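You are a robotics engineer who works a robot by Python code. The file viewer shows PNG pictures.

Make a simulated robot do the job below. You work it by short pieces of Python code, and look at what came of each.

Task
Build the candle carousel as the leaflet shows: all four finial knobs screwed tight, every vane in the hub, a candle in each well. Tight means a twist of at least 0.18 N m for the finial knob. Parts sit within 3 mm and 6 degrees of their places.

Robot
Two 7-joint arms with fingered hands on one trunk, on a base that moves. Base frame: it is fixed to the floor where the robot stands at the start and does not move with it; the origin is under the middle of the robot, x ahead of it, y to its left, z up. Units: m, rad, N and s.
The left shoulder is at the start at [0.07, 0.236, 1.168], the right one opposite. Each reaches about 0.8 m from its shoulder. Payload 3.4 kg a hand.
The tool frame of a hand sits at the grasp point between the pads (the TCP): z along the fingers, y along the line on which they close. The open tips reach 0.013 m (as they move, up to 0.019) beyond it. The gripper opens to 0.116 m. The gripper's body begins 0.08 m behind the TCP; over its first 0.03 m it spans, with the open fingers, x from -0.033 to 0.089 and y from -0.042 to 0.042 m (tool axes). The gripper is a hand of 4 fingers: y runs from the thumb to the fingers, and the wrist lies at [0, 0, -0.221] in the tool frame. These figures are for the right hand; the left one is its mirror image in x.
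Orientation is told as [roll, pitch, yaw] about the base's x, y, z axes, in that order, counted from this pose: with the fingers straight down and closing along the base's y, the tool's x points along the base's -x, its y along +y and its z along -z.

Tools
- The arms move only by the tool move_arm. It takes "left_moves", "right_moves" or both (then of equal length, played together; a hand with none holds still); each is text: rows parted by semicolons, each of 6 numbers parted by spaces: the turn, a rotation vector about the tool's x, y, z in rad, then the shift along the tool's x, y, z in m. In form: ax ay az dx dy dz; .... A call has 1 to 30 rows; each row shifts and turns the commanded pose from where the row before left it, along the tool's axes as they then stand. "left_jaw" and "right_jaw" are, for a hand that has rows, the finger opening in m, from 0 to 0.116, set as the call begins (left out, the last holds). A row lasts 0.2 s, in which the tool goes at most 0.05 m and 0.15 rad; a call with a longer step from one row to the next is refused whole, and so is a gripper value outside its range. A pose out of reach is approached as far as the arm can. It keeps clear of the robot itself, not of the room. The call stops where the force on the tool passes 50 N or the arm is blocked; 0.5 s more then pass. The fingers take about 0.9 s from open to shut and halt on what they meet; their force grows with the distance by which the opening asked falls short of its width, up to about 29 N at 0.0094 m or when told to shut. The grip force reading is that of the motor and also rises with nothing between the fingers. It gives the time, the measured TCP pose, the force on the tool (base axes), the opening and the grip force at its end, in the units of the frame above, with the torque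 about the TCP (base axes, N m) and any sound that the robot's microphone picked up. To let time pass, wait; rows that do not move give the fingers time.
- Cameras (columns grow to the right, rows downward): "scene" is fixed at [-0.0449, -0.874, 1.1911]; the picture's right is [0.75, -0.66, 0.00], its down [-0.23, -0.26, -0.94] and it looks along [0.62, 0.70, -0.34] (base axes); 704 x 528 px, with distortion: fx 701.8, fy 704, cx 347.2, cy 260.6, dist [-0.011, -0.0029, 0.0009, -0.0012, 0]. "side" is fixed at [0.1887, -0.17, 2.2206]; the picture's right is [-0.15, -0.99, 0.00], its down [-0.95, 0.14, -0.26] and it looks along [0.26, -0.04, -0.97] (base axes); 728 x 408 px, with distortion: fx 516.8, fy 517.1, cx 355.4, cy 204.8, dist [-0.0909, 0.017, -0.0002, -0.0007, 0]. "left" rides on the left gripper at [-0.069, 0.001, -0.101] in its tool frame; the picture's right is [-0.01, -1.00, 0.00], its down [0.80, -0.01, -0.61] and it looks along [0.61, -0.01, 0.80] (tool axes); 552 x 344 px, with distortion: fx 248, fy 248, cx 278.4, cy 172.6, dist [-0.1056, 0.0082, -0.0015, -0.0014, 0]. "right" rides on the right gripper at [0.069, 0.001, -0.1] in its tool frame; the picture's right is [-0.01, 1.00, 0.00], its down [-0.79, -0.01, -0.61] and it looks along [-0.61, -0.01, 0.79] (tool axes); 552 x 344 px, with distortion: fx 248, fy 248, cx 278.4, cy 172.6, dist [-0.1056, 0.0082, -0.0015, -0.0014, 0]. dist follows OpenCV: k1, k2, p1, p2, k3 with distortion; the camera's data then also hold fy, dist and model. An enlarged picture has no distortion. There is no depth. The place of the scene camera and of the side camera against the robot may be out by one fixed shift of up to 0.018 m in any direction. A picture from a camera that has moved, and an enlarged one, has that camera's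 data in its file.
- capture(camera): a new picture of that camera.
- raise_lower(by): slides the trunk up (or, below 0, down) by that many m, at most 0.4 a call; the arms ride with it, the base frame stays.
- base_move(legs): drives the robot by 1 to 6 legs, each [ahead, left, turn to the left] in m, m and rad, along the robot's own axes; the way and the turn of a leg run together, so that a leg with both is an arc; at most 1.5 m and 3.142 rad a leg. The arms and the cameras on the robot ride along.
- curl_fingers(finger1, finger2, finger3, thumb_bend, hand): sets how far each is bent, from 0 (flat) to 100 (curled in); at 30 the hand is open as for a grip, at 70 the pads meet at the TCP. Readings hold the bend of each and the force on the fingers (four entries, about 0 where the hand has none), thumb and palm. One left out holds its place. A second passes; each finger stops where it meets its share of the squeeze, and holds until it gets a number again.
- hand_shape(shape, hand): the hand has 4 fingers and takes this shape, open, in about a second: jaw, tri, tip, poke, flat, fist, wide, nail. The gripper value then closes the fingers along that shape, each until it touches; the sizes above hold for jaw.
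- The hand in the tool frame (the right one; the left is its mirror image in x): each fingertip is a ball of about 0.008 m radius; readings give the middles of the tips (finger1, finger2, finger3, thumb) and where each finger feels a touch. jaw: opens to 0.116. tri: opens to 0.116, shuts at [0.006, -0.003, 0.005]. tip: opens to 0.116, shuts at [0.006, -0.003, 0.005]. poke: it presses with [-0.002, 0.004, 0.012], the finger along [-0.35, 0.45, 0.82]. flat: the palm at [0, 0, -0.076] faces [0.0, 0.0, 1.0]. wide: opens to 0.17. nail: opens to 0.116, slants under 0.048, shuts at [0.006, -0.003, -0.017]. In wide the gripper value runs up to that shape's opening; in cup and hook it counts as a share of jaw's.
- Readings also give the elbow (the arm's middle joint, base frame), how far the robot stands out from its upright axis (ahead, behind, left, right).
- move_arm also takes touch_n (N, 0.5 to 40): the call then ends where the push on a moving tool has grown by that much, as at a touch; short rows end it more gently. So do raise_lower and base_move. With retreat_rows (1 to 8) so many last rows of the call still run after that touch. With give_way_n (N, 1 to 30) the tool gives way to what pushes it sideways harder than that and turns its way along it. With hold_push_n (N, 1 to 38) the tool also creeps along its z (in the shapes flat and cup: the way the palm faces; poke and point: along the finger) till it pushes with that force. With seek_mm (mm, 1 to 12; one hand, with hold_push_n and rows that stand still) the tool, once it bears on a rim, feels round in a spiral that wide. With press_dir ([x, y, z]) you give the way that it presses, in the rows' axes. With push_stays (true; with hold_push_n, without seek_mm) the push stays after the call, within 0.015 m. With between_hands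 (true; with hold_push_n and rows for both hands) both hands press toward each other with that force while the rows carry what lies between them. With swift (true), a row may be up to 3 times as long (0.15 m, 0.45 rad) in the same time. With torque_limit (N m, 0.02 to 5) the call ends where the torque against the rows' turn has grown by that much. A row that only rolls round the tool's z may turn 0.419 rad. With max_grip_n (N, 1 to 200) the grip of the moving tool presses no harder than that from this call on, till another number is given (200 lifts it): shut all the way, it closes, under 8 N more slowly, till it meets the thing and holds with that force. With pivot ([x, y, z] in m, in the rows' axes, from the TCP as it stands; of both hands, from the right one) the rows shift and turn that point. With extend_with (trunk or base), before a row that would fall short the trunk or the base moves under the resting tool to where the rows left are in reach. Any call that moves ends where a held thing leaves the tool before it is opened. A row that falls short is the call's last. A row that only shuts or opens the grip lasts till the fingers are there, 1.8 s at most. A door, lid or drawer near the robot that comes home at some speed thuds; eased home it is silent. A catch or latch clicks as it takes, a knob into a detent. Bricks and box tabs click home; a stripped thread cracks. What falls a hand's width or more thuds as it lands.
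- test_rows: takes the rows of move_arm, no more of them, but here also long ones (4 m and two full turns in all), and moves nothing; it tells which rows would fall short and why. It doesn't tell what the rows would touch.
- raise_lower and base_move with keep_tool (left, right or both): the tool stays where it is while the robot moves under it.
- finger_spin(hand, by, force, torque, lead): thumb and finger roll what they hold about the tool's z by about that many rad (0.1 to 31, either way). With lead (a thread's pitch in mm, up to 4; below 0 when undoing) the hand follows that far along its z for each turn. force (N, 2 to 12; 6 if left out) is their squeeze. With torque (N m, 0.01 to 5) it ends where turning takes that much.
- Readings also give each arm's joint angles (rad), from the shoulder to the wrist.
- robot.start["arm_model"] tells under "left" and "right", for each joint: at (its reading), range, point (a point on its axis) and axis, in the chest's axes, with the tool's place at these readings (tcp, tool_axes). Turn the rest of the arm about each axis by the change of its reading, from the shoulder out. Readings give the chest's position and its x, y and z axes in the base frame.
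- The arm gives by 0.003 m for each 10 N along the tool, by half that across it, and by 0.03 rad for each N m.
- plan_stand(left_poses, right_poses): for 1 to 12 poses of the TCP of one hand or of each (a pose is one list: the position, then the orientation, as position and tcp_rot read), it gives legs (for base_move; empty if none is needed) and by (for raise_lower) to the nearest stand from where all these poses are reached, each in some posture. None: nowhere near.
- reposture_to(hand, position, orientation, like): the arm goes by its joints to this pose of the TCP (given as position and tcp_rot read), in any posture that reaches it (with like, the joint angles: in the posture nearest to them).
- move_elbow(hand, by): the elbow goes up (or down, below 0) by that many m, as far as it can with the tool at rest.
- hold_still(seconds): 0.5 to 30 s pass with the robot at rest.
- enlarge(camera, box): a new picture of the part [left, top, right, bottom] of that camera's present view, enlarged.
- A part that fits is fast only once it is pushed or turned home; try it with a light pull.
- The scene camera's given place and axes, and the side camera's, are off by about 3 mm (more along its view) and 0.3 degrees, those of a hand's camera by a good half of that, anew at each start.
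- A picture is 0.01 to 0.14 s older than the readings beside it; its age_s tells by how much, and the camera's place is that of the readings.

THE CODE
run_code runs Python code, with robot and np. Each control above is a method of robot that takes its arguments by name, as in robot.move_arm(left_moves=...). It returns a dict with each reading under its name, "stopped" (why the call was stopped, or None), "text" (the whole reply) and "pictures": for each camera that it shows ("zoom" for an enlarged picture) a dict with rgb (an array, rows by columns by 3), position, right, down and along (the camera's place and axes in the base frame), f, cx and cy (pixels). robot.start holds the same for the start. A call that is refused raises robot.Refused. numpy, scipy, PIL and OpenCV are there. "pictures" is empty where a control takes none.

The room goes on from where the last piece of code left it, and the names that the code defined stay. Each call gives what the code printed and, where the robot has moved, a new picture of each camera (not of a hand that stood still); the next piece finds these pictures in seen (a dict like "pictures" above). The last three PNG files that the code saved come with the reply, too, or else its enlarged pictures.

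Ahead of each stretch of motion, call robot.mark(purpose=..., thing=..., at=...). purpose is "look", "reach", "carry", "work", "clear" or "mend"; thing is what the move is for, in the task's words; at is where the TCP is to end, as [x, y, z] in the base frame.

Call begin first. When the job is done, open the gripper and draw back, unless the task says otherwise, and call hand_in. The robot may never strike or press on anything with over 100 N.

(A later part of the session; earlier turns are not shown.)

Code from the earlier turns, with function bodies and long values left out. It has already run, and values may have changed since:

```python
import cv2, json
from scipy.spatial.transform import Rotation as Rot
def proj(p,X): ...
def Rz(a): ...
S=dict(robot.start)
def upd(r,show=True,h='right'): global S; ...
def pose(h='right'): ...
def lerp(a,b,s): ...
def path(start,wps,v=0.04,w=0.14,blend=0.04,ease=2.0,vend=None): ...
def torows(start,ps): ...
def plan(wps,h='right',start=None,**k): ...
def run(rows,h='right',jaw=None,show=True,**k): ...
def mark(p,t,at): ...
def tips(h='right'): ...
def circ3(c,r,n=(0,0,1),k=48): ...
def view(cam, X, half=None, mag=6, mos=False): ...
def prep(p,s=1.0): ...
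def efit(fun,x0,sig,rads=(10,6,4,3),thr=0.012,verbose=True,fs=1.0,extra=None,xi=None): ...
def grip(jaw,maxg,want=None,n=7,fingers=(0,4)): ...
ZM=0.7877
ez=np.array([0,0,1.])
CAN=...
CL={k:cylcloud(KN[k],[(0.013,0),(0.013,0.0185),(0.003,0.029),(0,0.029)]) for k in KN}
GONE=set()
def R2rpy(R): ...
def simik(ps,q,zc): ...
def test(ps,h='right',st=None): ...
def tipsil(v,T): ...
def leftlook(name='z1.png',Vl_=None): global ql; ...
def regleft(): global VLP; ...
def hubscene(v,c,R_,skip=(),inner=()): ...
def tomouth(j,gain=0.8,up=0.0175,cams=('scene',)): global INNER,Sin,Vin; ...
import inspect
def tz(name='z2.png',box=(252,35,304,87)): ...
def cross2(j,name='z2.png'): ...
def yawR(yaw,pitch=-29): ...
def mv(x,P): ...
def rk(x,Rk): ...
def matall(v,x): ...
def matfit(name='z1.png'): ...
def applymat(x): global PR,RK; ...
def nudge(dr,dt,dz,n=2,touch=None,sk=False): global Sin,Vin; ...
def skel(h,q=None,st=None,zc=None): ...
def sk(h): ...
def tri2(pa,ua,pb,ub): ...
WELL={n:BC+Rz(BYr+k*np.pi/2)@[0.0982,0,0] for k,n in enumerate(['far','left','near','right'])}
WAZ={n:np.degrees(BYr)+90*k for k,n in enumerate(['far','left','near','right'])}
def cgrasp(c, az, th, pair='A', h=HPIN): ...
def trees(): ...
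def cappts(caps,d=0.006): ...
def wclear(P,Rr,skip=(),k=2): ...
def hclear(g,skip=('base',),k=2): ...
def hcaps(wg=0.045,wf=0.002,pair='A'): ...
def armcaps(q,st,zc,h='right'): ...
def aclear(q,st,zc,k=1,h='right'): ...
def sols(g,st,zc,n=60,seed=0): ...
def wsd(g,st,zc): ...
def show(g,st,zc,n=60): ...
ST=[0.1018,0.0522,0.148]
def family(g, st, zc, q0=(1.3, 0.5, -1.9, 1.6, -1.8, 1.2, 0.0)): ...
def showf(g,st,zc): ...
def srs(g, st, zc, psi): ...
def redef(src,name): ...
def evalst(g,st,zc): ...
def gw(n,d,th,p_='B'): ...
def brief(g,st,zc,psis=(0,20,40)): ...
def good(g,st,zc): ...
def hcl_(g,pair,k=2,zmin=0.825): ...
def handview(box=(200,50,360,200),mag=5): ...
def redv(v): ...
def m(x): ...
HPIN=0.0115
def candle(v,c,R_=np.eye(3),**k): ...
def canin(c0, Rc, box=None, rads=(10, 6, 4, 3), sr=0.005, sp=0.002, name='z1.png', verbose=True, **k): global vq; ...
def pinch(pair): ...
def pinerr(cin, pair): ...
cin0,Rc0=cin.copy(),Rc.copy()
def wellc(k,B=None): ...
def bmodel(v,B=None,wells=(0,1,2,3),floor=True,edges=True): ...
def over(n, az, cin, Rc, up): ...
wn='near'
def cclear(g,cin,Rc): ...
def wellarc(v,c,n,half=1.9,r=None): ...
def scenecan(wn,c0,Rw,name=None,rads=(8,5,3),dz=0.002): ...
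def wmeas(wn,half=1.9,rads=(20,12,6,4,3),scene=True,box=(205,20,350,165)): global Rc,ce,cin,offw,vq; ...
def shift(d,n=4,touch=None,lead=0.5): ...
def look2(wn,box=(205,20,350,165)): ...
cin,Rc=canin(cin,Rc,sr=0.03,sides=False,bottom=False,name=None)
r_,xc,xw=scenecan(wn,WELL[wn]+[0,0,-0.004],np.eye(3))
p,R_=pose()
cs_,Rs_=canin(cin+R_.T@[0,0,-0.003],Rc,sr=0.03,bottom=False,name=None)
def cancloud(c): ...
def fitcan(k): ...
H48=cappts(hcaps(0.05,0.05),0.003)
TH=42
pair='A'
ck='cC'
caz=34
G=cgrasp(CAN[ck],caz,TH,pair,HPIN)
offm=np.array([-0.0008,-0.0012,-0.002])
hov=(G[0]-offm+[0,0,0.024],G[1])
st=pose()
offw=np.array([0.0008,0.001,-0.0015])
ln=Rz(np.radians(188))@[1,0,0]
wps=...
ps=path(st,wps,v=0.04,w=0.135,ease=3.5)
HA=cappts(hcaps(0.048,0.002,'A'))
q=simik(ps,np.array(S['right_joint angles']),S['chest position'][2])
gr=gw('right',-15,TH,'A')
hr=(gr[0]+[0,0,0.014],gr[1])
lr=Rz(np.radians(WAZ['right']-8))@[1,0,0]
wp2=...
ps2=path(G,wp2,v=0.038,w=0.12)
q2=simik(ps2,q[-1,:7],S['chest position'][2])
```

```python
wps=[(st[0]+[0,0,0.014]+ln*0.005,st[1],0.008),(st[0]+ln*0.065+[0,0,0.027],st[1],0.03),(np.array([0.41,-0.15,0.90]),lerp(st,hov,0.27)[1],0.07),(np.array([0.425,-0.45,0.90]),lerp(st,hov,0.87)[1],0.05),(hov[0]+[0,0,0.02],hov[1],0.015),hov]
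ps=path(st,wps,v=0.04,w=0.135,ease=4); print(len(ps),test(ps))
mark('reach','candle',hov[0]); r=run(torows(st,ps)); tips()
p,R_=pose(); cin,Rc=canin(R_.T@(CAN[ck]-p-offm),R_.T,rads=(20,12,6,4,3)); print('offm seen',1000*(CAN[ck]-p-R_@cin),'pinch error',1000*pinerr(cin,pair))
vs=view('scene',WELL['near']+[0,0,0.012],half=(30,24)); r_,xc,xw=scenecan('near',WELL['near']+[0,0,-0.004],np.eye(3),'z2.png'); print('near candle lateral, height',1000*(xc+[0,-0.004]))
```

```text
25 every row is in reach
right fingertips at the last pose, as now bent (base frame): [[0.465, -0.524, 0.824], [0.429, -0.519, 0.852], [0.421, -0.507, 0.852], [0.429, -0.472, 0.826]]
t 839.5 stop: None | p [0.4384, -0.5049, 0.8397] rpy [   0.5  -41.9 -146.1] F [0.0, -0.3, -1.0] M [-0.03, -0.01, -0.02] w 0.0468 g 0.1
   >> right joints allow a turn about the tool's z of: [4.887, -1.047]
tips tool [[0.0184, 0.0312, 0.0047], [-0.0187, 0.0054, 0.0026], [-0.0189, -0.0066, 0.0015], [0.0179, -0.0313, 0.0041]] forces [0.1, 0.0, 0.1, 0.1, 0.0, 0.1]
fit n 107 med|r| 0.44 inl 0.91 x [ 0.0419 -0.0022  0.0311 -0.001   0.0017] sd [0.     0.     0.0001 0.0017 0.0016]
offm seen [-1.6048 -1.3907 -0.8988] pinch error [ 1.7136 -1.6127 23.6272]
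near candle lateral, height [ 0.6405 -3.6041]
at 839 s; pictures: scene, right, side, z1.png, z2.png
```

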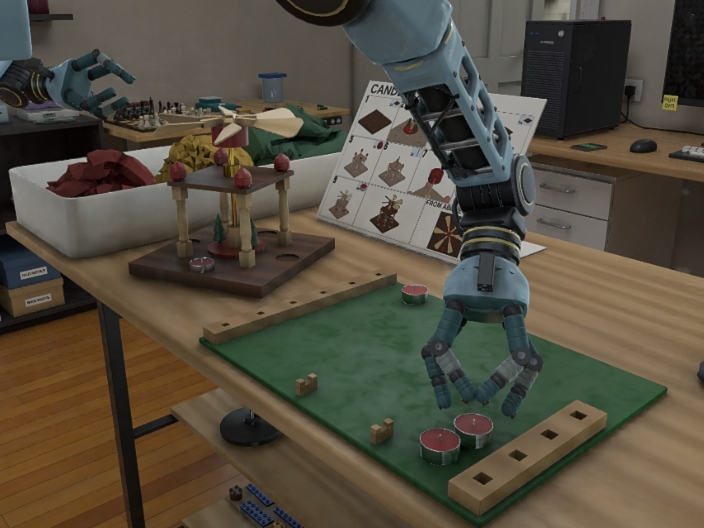

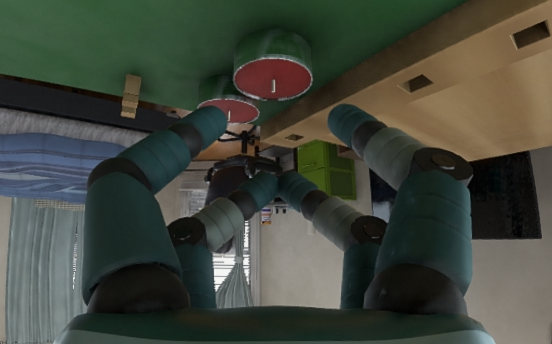

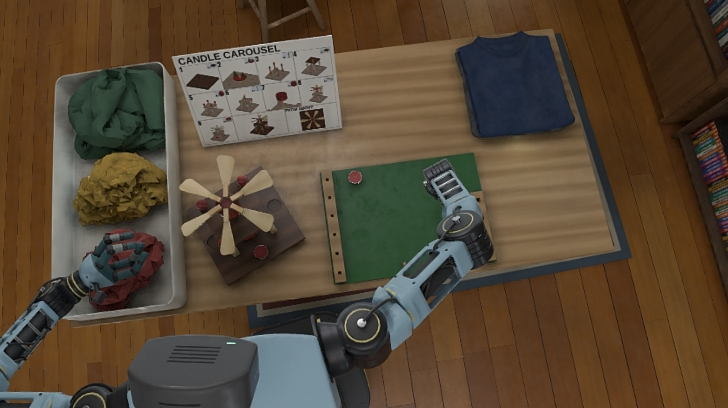

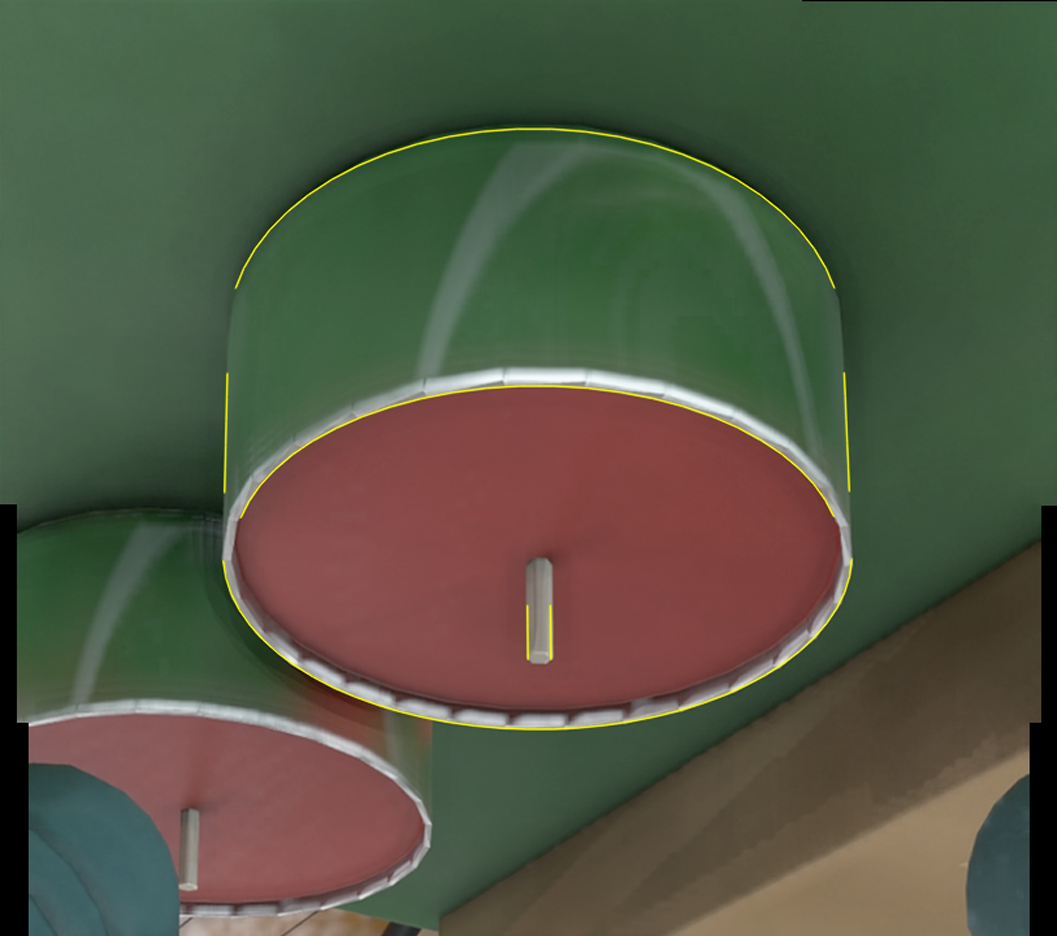

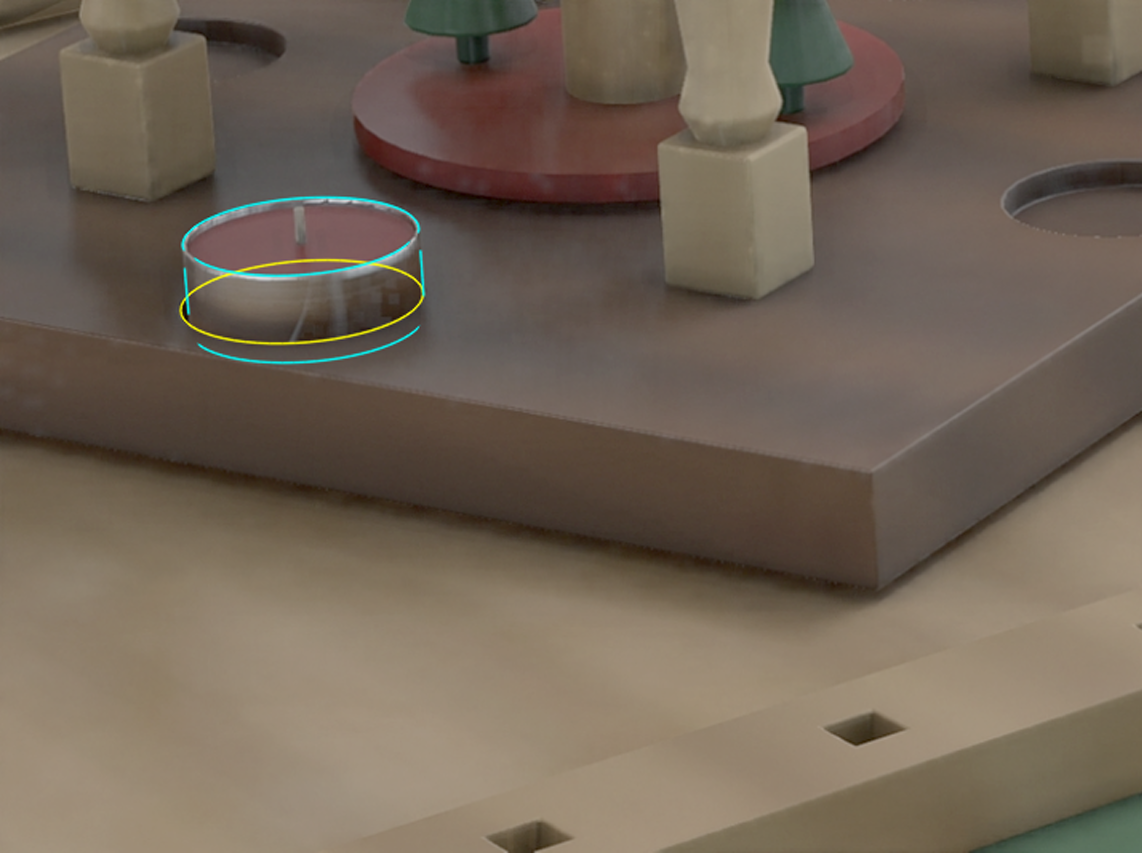

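```python
HPIN=0.012
def pickcan(pair,jaw=None,**k):
    global cin,Rc,cin0,Rc0
    e=pinerr(cin,pair); p,R_=pose(); tg=(p-e,R_); mark('reach','candle',tg[0])
    r=run(plan([(tg[0]+[0,0,0.013],R_,0.005),tg],v=0.008,ease=1.0),jaw=jaw,touch_n=3); tips()
    p2,R2=pose(); cin,Rc=canin(R2.T@(p+R_@cin-p2),R2.T,**k); e=1000*pinerr(cin,pair); l=np.cross(R2[:,1],ez); print('pinch error along / across / up',round(e@l,2),round(e@R2[:,1],2),round(e[2],2))
    if r['stopped'] or abs(e@l)>1.3 or abs(e@R2[:,1])>2 or not -1.2<e[2]<0.8: print('not closing'); return False
    return closecan(pair,**k)
def closecan(pair,**k):
    global cin,Rc,cin0,Rc0
    cin0,Rc0=cin.copy(),Rc.copy()
    ok=grip(0.003,6,n=5,fingers=(0,4) if pair=='A' else (1,2)); print(ok,S['right_bend'],S['right_touch'])
    k=dict(k,sides=False); cin,Rc=canin(cin0,Rc0,sr=0.03,**k); print('change',1000*(cin-cin0),np.degrees(Rot.from_matrix(Rc0.T@Rc).as_rotvec()),'pinch in candle',1000*Rc.T@(pinch(pair)-cin)); return ok
ok=pickcan(pair)
```

```text
t 841.0 stop: None | p [0.4362, -0.5042, 0.8181] rpy [   0.5  -41.9 -146. ] F [-0.7, -0.3, -0.2] M [-0.02, 0.02, -0.02] w 0.0468 g 0.1
   >> right joints allow a turn about the tool's z of: [4.887, -1.047]
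tips tool [[0.0184, 0.0312, 0.0047], [-0.0187, 0.0054, 0.0026], [-0.0189, -0.0066, 0.0015], [0.0179, -0.0313, 0.0041]] forces [0.0, 0.1, 0.0, 0.1, 0.0, 0.1]
fit n 78 med|r| 1.37 inl 0.55 x [ 0.0276 -0.0004  0.0145  0.0031 -0.0006] sd [0.0001 0.     0.0002 0.0026 0.0022]
pinch error along / across / up -0.04 0.61 1.25
not closing
at 841 s; pictures: scene, right, side, z1.png
```

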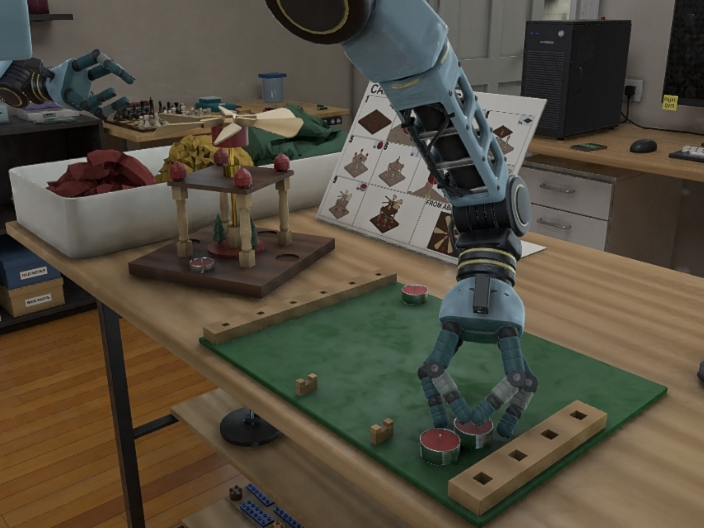

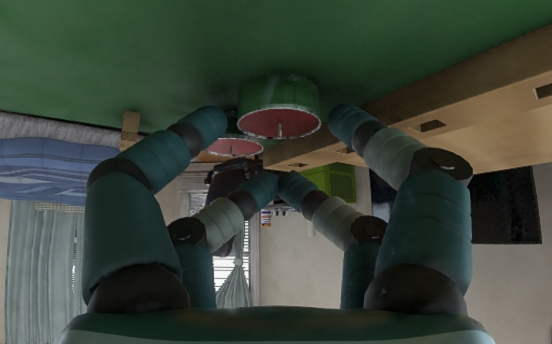

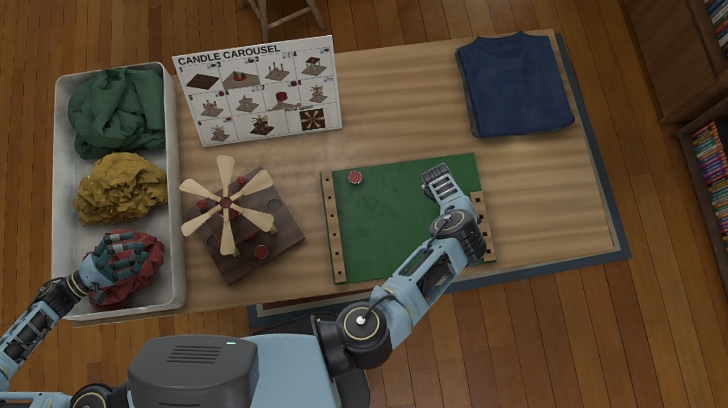

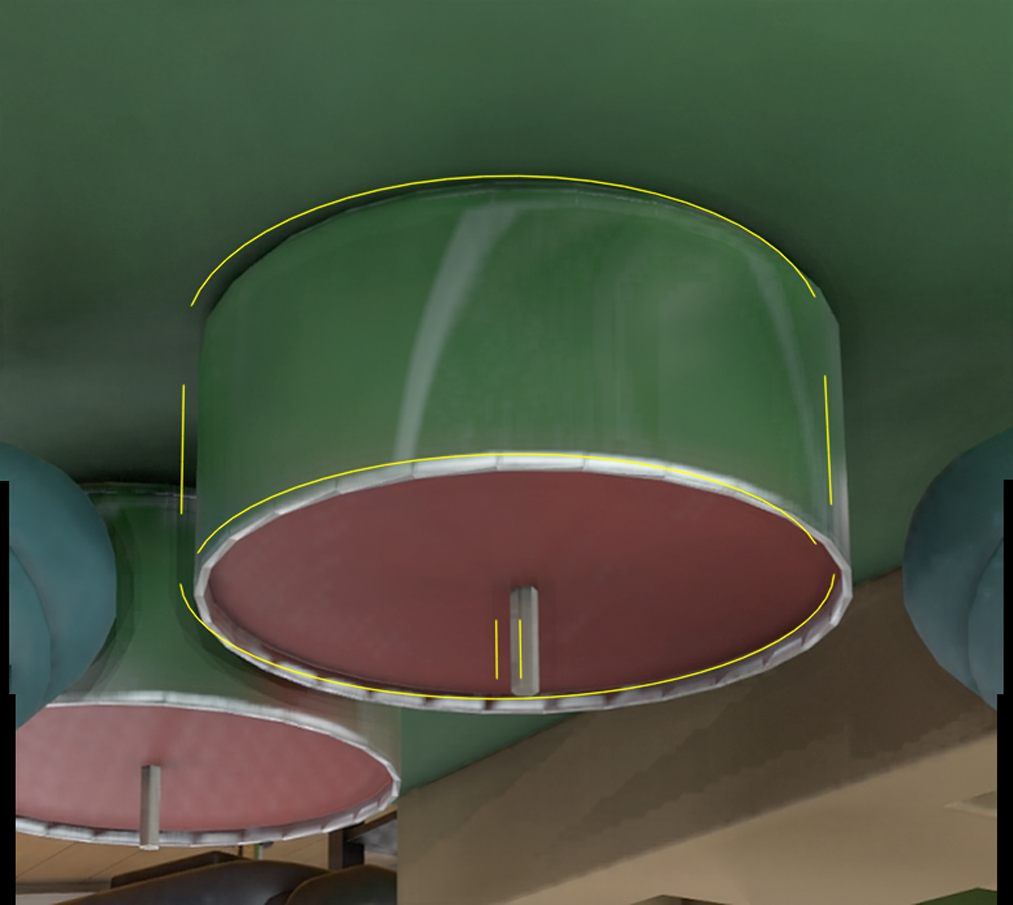

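```python
def waxinit(v,c,Rc):
    im=cv2.GaussianBlur(v['rgb'],(0,0),1.5).astype(np.float32); m=(((im[...,0]-im[...,1])/(im.sum(2)/3+10))>0.33).astype(np.uint8)
    poly=proj(v,circ3(c+Rc[:,2]*0.0146,0.0179,Rc[:,2],k=60)); pm=np.zeros_like(m); cv2.fillPoly(pm,[np.round(poly).astype(np.int32)],1)
    n,lab=cv2.connectedComponents(cv2.morphologyEx(m,cv2.MORPH_OPEN,np.ones((7,7),np.uint8)))
    if n<2: return c
    k=np.bincount(lab[(pm>0)&(lab>0)],minlength=n).argmax(); pts=np.argwhere(lab==k)[:,::-1].astype(np.int32); hull=np.zeros_like(m); cv2.fillPoly(hull,[cv2.convexHull(pts)],1)
    d=np.argwhere(hull).mean(0)[::-1]-np.argwhere(pm).mean(0)[::-1]; ratio=hull.sum()/pm.sum()
    if not 0.8<ratio<1.2: print('wax ratio',round(ratio,2)); return c
    z=(c+Rc[:,2]*0.0146-v['position'])@v['along']; return c+(d[0]*v['right']+d[1]*v['down'])*z/v['f']
src=inspect.getsource(canin).replace("    x=efit(","    c0=waxinit(vq,c0,Rc)\n    x=efit(").replace("rads=(10,6,4,3)","rads=(7,5,3,3)"); redef(src,'canin')
p2,R2=pose(); cin,Rc=canin(cin,R2.T); e=1000*pinerr(cin,pair); l=np.cross(R2[:,1],ez); print('pinch error along / across / up',round(e@l,2),round(e@R2[:,1],2),round(e[2],2))
```

```text
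fit n 107 med|r| 0.4 inl 0.91 x [ 0.0271  0.0006  0.0134 -0.0017  0.002 ] sd [0.0001 0.     0.0001 0.0015 0.0014]
pinch error along / across / up 0.34 -0.34 0.1
at 841 s; pictures: z1.png
```

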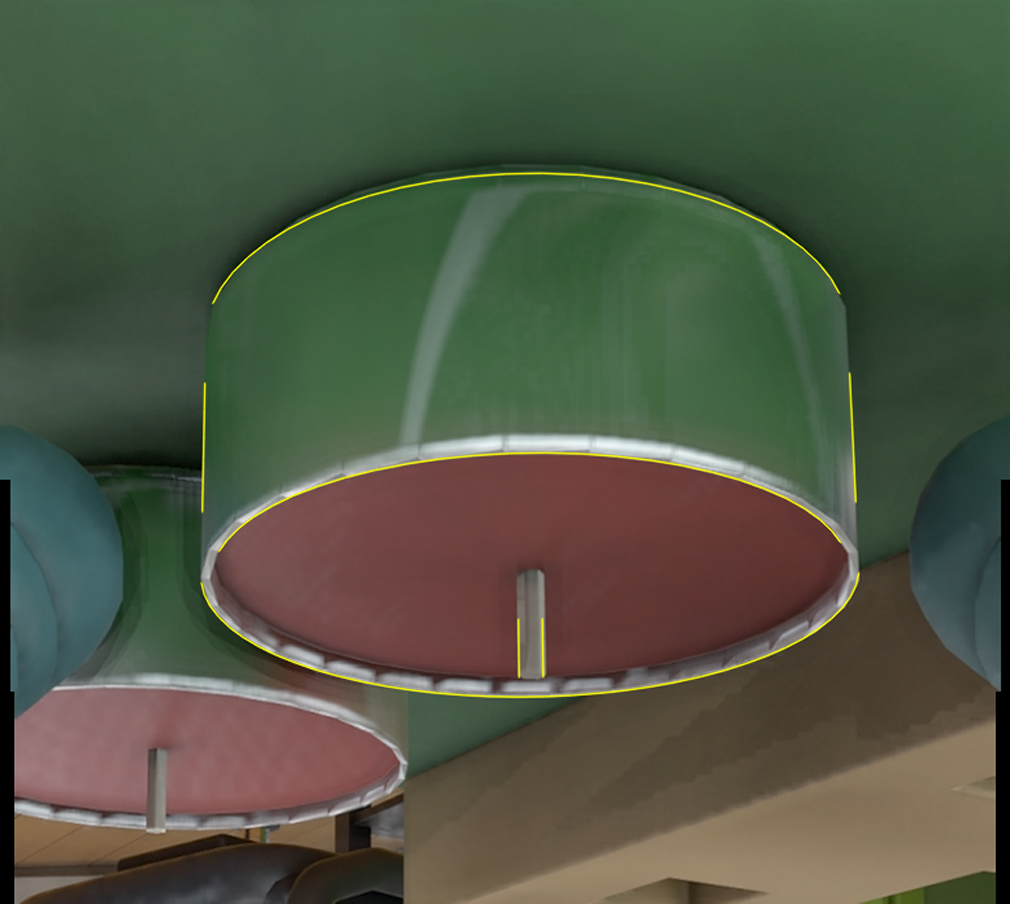

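```python
ok=closecan(pair)
```

```text
t 842.1 stop: None | p [0.4362, -0.5042, 0.8179] rpy [   0.5  -41.8 -146. ] F [0.4, -1.3, 0.2] M [-0.03, 0.01, -0.02] w 0.0245 g 6.1
   >> right joints allow a turn about the tool's z of: [4.887, -1.047]
tips tool [[0.0185, 0.0253, 0.0059], [-0.0191, 0.0064, 0.003], [-0.0192, -0.0063, 0.0027], [0.0191, -0.0253, 0.0051]] forces [5.2, 0.0, 0.0, 0.0, 5.0, 0.1]
True [59.0, 71.0, 71.0, 58.0] [[0.0179, 0.0192, 0.0047], None, None, [0.0178, -0.0184, 0.0051]]
fit n 88 med|r| 0.42 inl 0.88 x [ 0.027  -0.0003  0.0129 -0.0009 -0.0006] sd [0.0001 0.     0.0002 0.0017 0.0016]
change [-0.1691 -0.8962 -0.5288] [-0.0508 -0.0364  0.    ] pinch in candle [-0.8289 -0.8992 10.9281]
at 842 s; pictures: scene, right, side, z1.png
```

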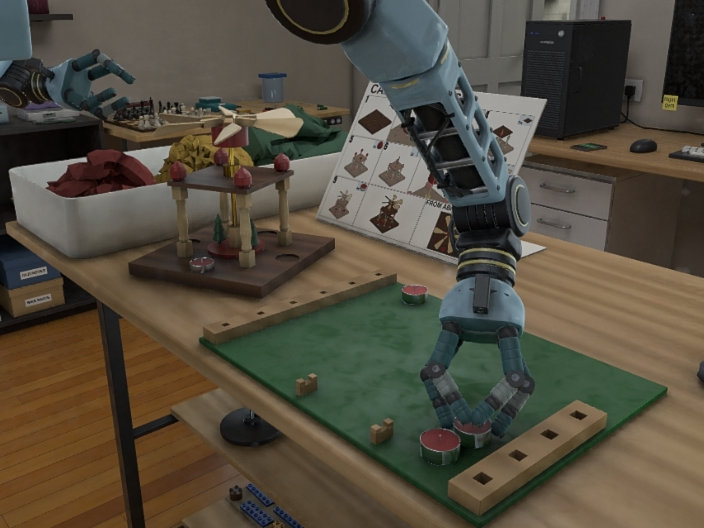

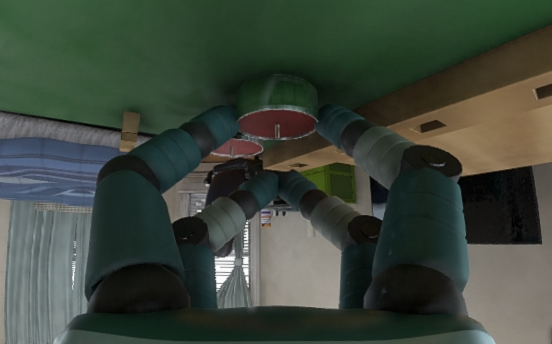

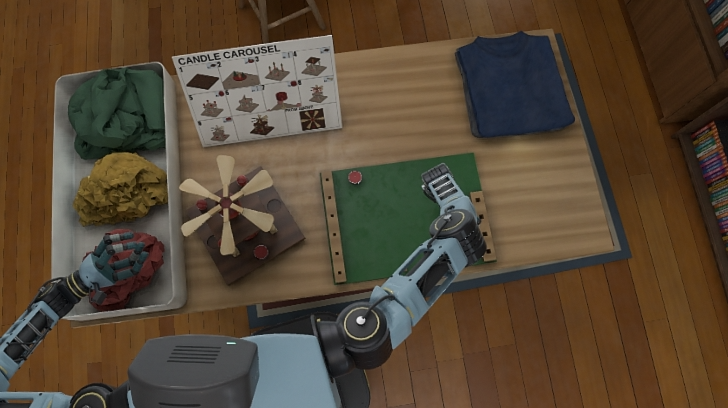

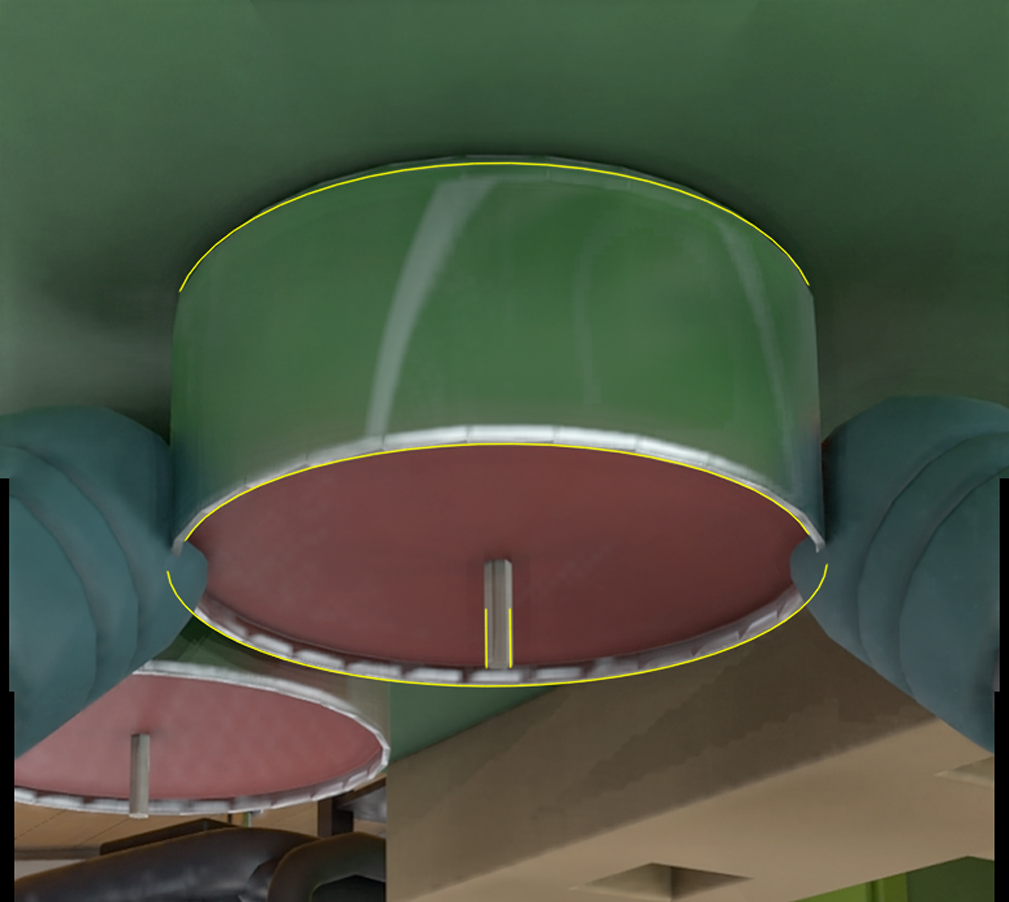

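```python
GONE.add(ck); trees(); wn='right'; waz=WAZ['right']-13; offw=np.array([-0.001,0.0,-0.0012])
hn=over(wn,waz,cin,Rc,0.011); hn=(hn[0]-offw,hn[1]); st=pose(); lr=Rz(np.radians(WAZ['right']-8))@[1,0,0]
wp2=[(st[0]+[0,0.003,0.05],st[1],0.025),(np.array([0.52,-0.27,0.895]),lerp(st,hn,0.5)[1],0.06),(hn[0]+lr*0.07+[0,0,0.015],lerp(st,hn,0.97)[1],0.035),hn]
ps=path(st,wp2,v=0.038,w=0.12,ease=3); t_=test(ps); print(len(ps),t_)
cl=[(hcl_((g[0]+offw,g[1]),pair,1)[0],cclear((g[0]+offw,g[1]),cin,Rc)[0]) for g in ps]; print(cl)
if t_.startswith('every') and min(c[0][1] for c in cl)>=9 and min(c[1][1] for c in cl)>=5:
    mark('carry','candle',hn[0]); r=run(torows(st,ps)); tips()
    cin1,Rc1=cin,Rc; cin,Rc=canin(cin,Rc,sr=0.03,sides=False,name=None); print('change',1000*(cin-cin1),np.degrees(Rot.from_matrix(Rc1.T@Rc).as_rotvec()),S['right_joint angles'])
    ce=wmeas(wn,rads=(30,20,12,6,4,3))
```

```text
22 every row is in reach
right fingertips at the last pose, as now bent (base frame): [[0.58, 0.016, 0.825], [0.593, 0.046, 0.852], [0.605, 0.048, 0.852], [0.629, 0.024, 0.826]]
[(('prack', 21), ('cB', 7)), (('cB', 22), ('cB', 16)), (('prack', 48), ('cB', 39)), (('table', 65), ('cB', 53)), (('table', 68), ('table', 66)), (('table', 71), ('table', 69)), (('table', 75), ('table', 72)), (('table', 78), ('table', 76)), (('table', 81), ('table', 79)), (('table', 83), ('table', 81)), (('table', 83), ('table', 81)), (('table', 81), ('table', 79)), (('rack', 63), ('rack', 66)), (('rack', 50), ('rack', 49)), (('rack', 45), ('rack', 42)), (('rack', 40), ('rack', 37)), (('rack', 37), ('rack', 33)), (('rack', 51), ('rack', 46)), (('table', 45), ('base', 24)), (('pillars', 33), ('base', 17)), (('pillars', 16), ('base', 13)), (('pillars', 10), ('base', 11))]
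t 847.0 stop: None | p [0.6032, 0.0305, 0.8403] rpy [  0.4 -41.8 100.4] F [0.4, 0.5, 1.4] M [0.03, 0.01, -0.03] w 0.024 g 6.0
   >> right joints allow a turn about the tool's z of: [3.491, -3.142]
tips tool [[0.0185, 0.0253, 0.0059], [-0.0191, 0.0064, 0.003], [-0.0192, -0.0063, 0.0027], [0.0191, -0.0253, 0.0051]] forces [5.0, 0.0, 0.0, 0.0, 5.0, 0.1]
fit n 83 med|r| 0.4 inl 0.89 x [ 0.0267 -0.0003  0.0137 -0.001  -0.0041] sd [0.0001 0.     0.0002 0.0017 0.0016]
change [-0.2902  0.0729  0.8307] [-0.0584 -0.2329  0.    ] [1.119, 0.604, -1.806, 1.15, -0.812, 0.752, -0.026]
fit n 46 med|r| 0.34 inl 0.93 x [0.037  0.0017 0.0185] sd [0.     0.     0.0002]
hand cam: candle - well [ 1.13  4.7  10.53] tilt [0.13 0.14] in-hand [ 0.03 -0.01 -0.08] offw [-0.8  2.6 -1.2]
scene: lateral dir [ 0.81 -0.59] lateral -1.73 height 10.57 corr [0.13 0.03] well shift [-0.09  0.14]
fused [ 1.16  4.56 10.61]
at 847 s; pictures: scene, right, side, z1.png, z2.png
```

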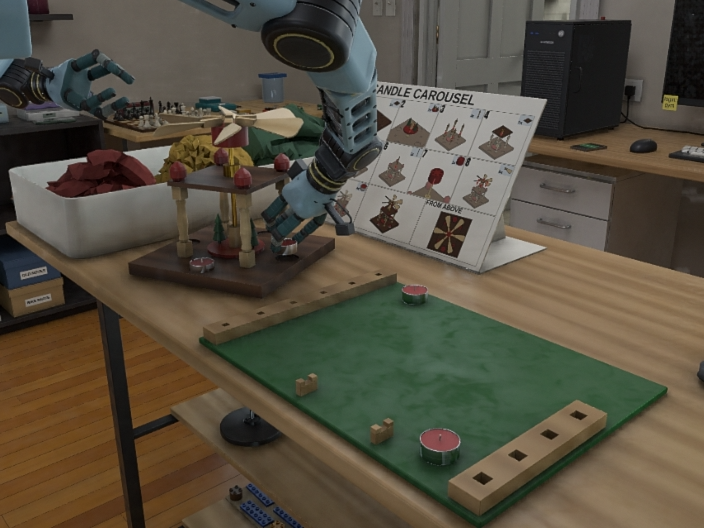

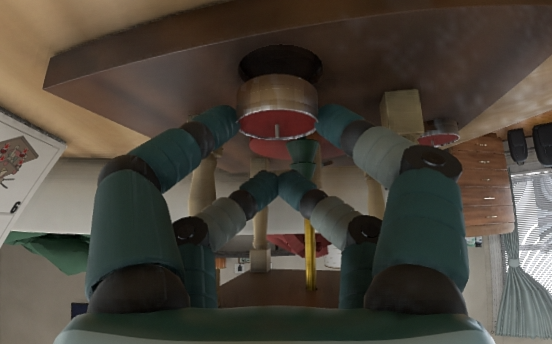

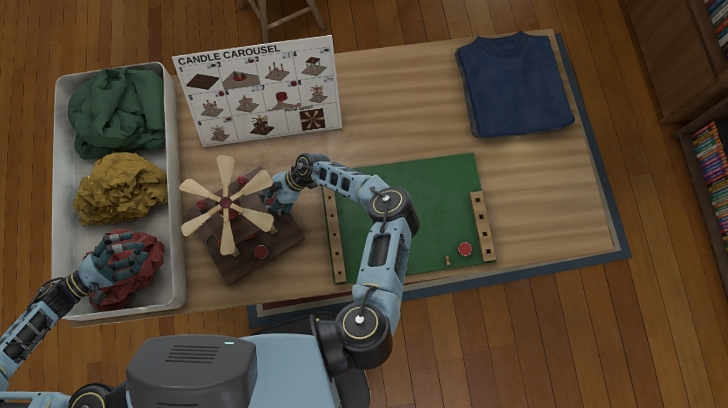

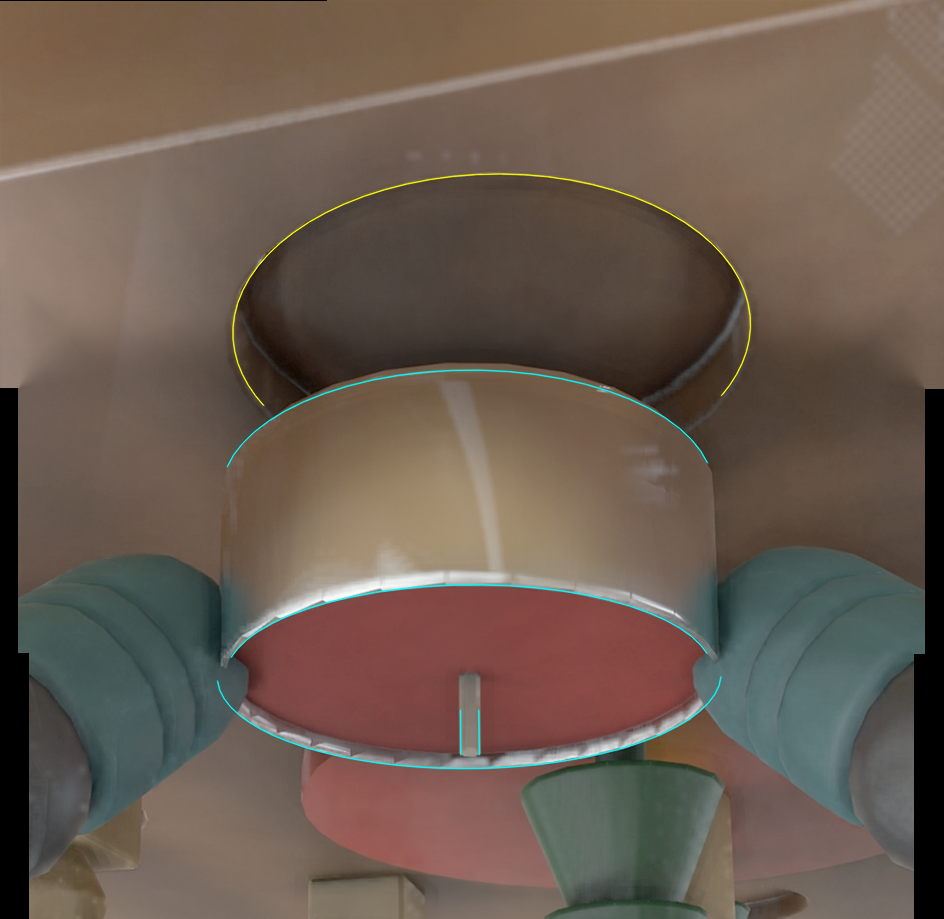

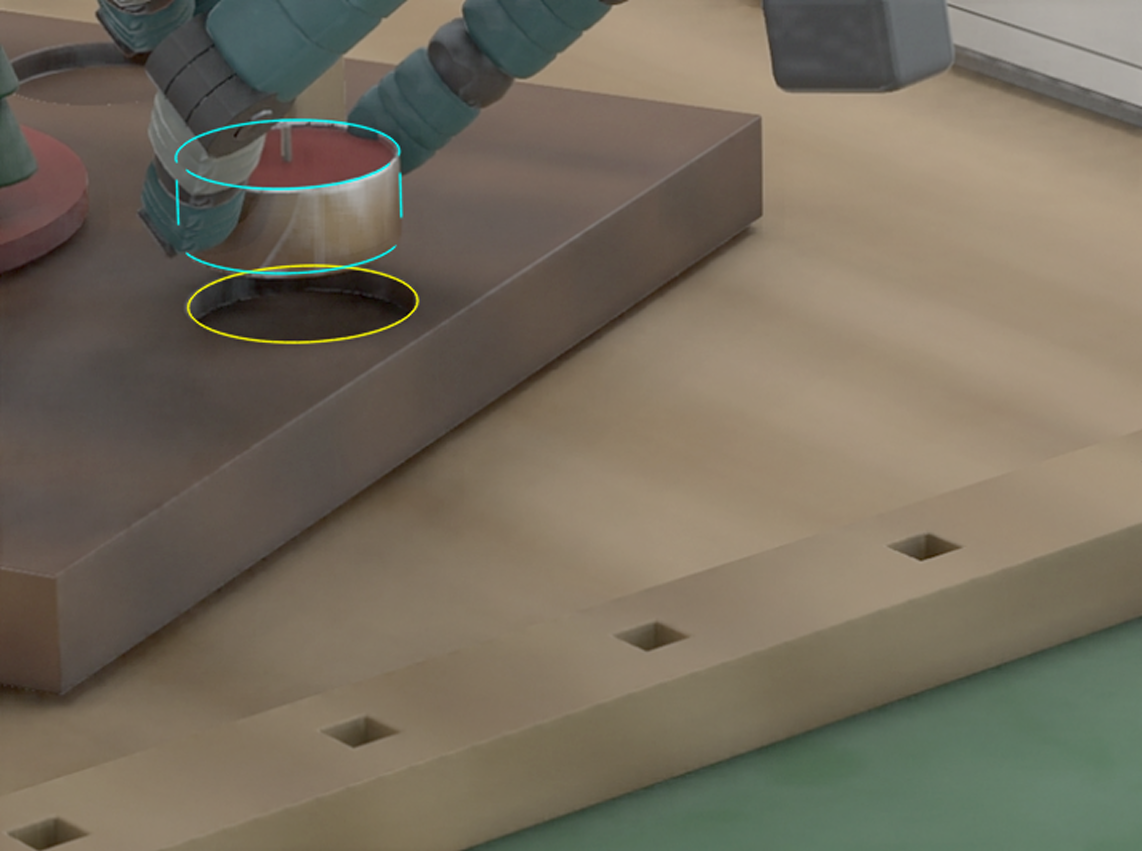

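```python
r=shift([-1.1,-4.4,-8.3],n=4); ce=wmeas(wn,half=1.35,rads=(24,14,8,5,3))
```

```text
t 848.4 stop: None | p [0.6019, 0.0269, 0.8328] rpy [  0.3 -41.9 100.3] F [0.6, -1.4, -0.7] M [-0.03, 0.0, 0.02] w 0.0238 g 5.7
   >> right joints allow a turn about the tool's z of: [3.491, -2.967]
fit n 50 med|r| 0.41 inl 0.96 x [ 0.0293 -0.0002  0.0152] sd [0.0001 0.     0.0003]
hand cam: candle - well [0.05 0.93 2.84] tilt [0.1  0.09] in-hand [-0.02 -0.12  0.07] offw [-0.6  2.3 -1.3]
scene: lateral dir [ 0.81 -0.59] lateral -0.14 height 2.28 corr [ 0.37 -0.56] well shift [-0.13  0.22]
fused [0.05 0.96 2.83]
at 848 s; pictures: scene, right, side, z1.png, z2.png
```

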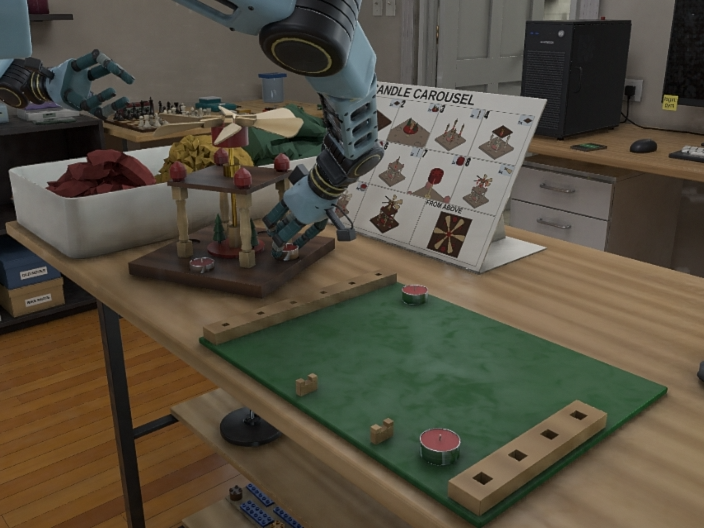

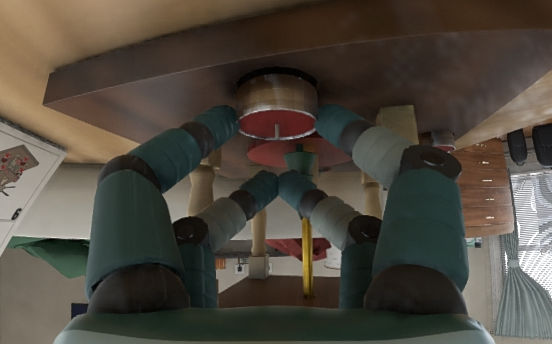

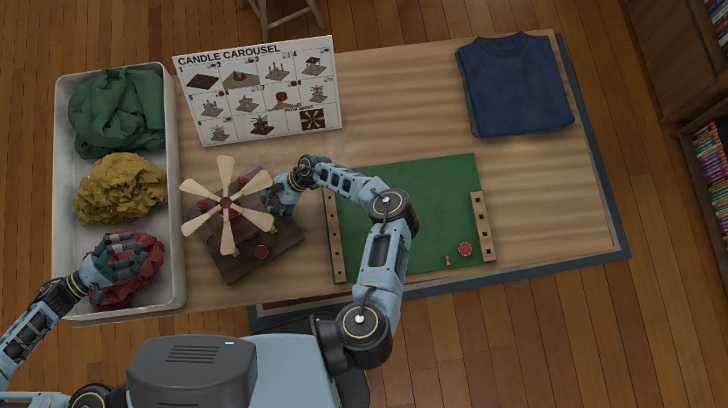

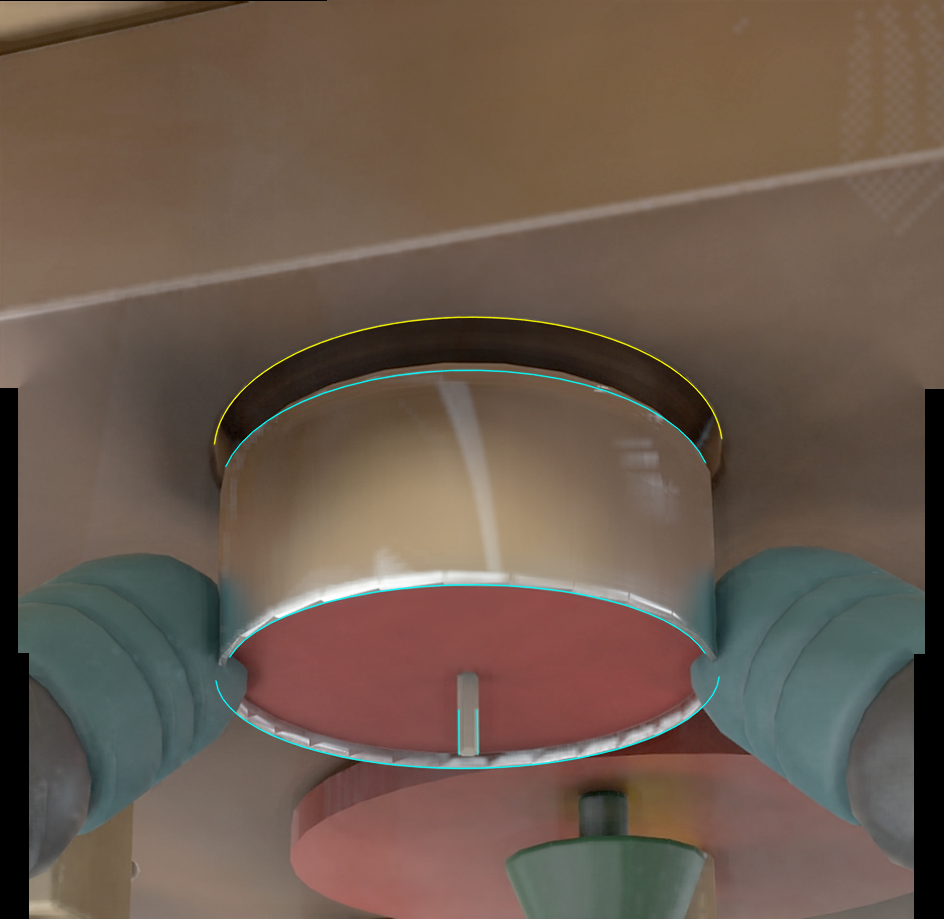

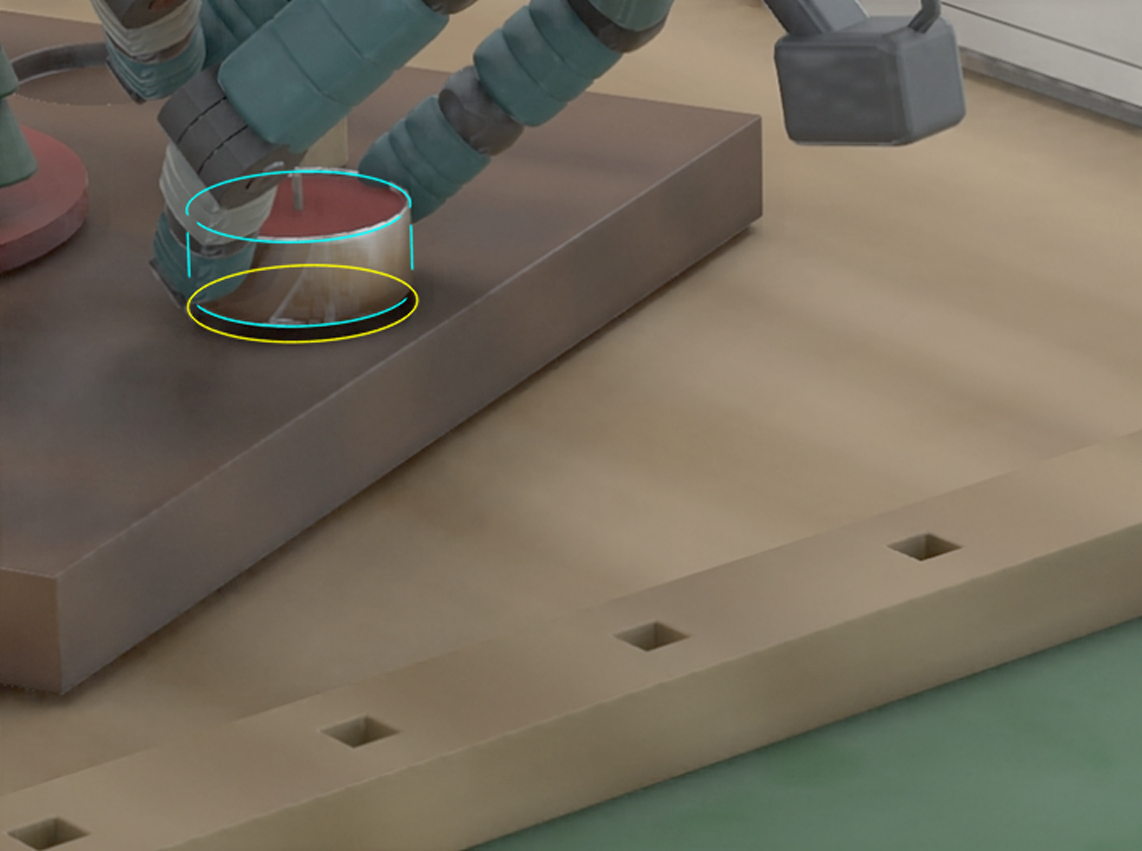

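```python
r=shift([0.05,-0.6,-4.6],n=4,touch=2.0,lead=0.3); tips()
cin1,Rc1=cin,Rc; cin,Rc=canin(cin,Rc,sr=0.03,sides=False,bottom=False,name=None); print('change',1000*(cin-cin1),np.degrees(Rot.from_matrix(Rc1.T@Rc).as_rotvec()))
look2(wn); r_,xc,xw=scenecan(wn,WELL[wn]+[0,0,-0.0015],np.eye(3)); print('scene lateral, height',1000*(xc+[0,-0.0015]))
```

```text
t 849.9 stop: None | p [0.6022, 0.0263, 0.8283] rpy [  0.3 -41.8 100.4] F [-0.2, -0.9, 0.5] M [0.01, 0.02, 0.03] w 0.0239 g 5.9
   >> right joints allow a turn about the tool's z of: [3.491, -2.967]
tips tool [[0.019, 0.0253, 0.0038], [-0.0191, 0.0064, 0.003], [-0.0192, -0.0063, 0.0027], [0.0191, -0.0253, 0.0051]] forces [5.0, 0.1, 0.1, 0.1, 5.0, 0.0]
fit n 62 med|r| 0.33 inl 0.9 x [ 0.0267 -0.0003  0.0136 -0.0037 -0.0026] sd [0.0002 0.     0.0003 0.0019 0.0022]
change [ 0.0155  0.0936 -0.123 ] [-0.2148 -0.1498 -0.    ]
scene lateral, height [ 0.2283 -1.3181]
at 850 s; pictures: scene, right, side, z1.png, z2.png
```

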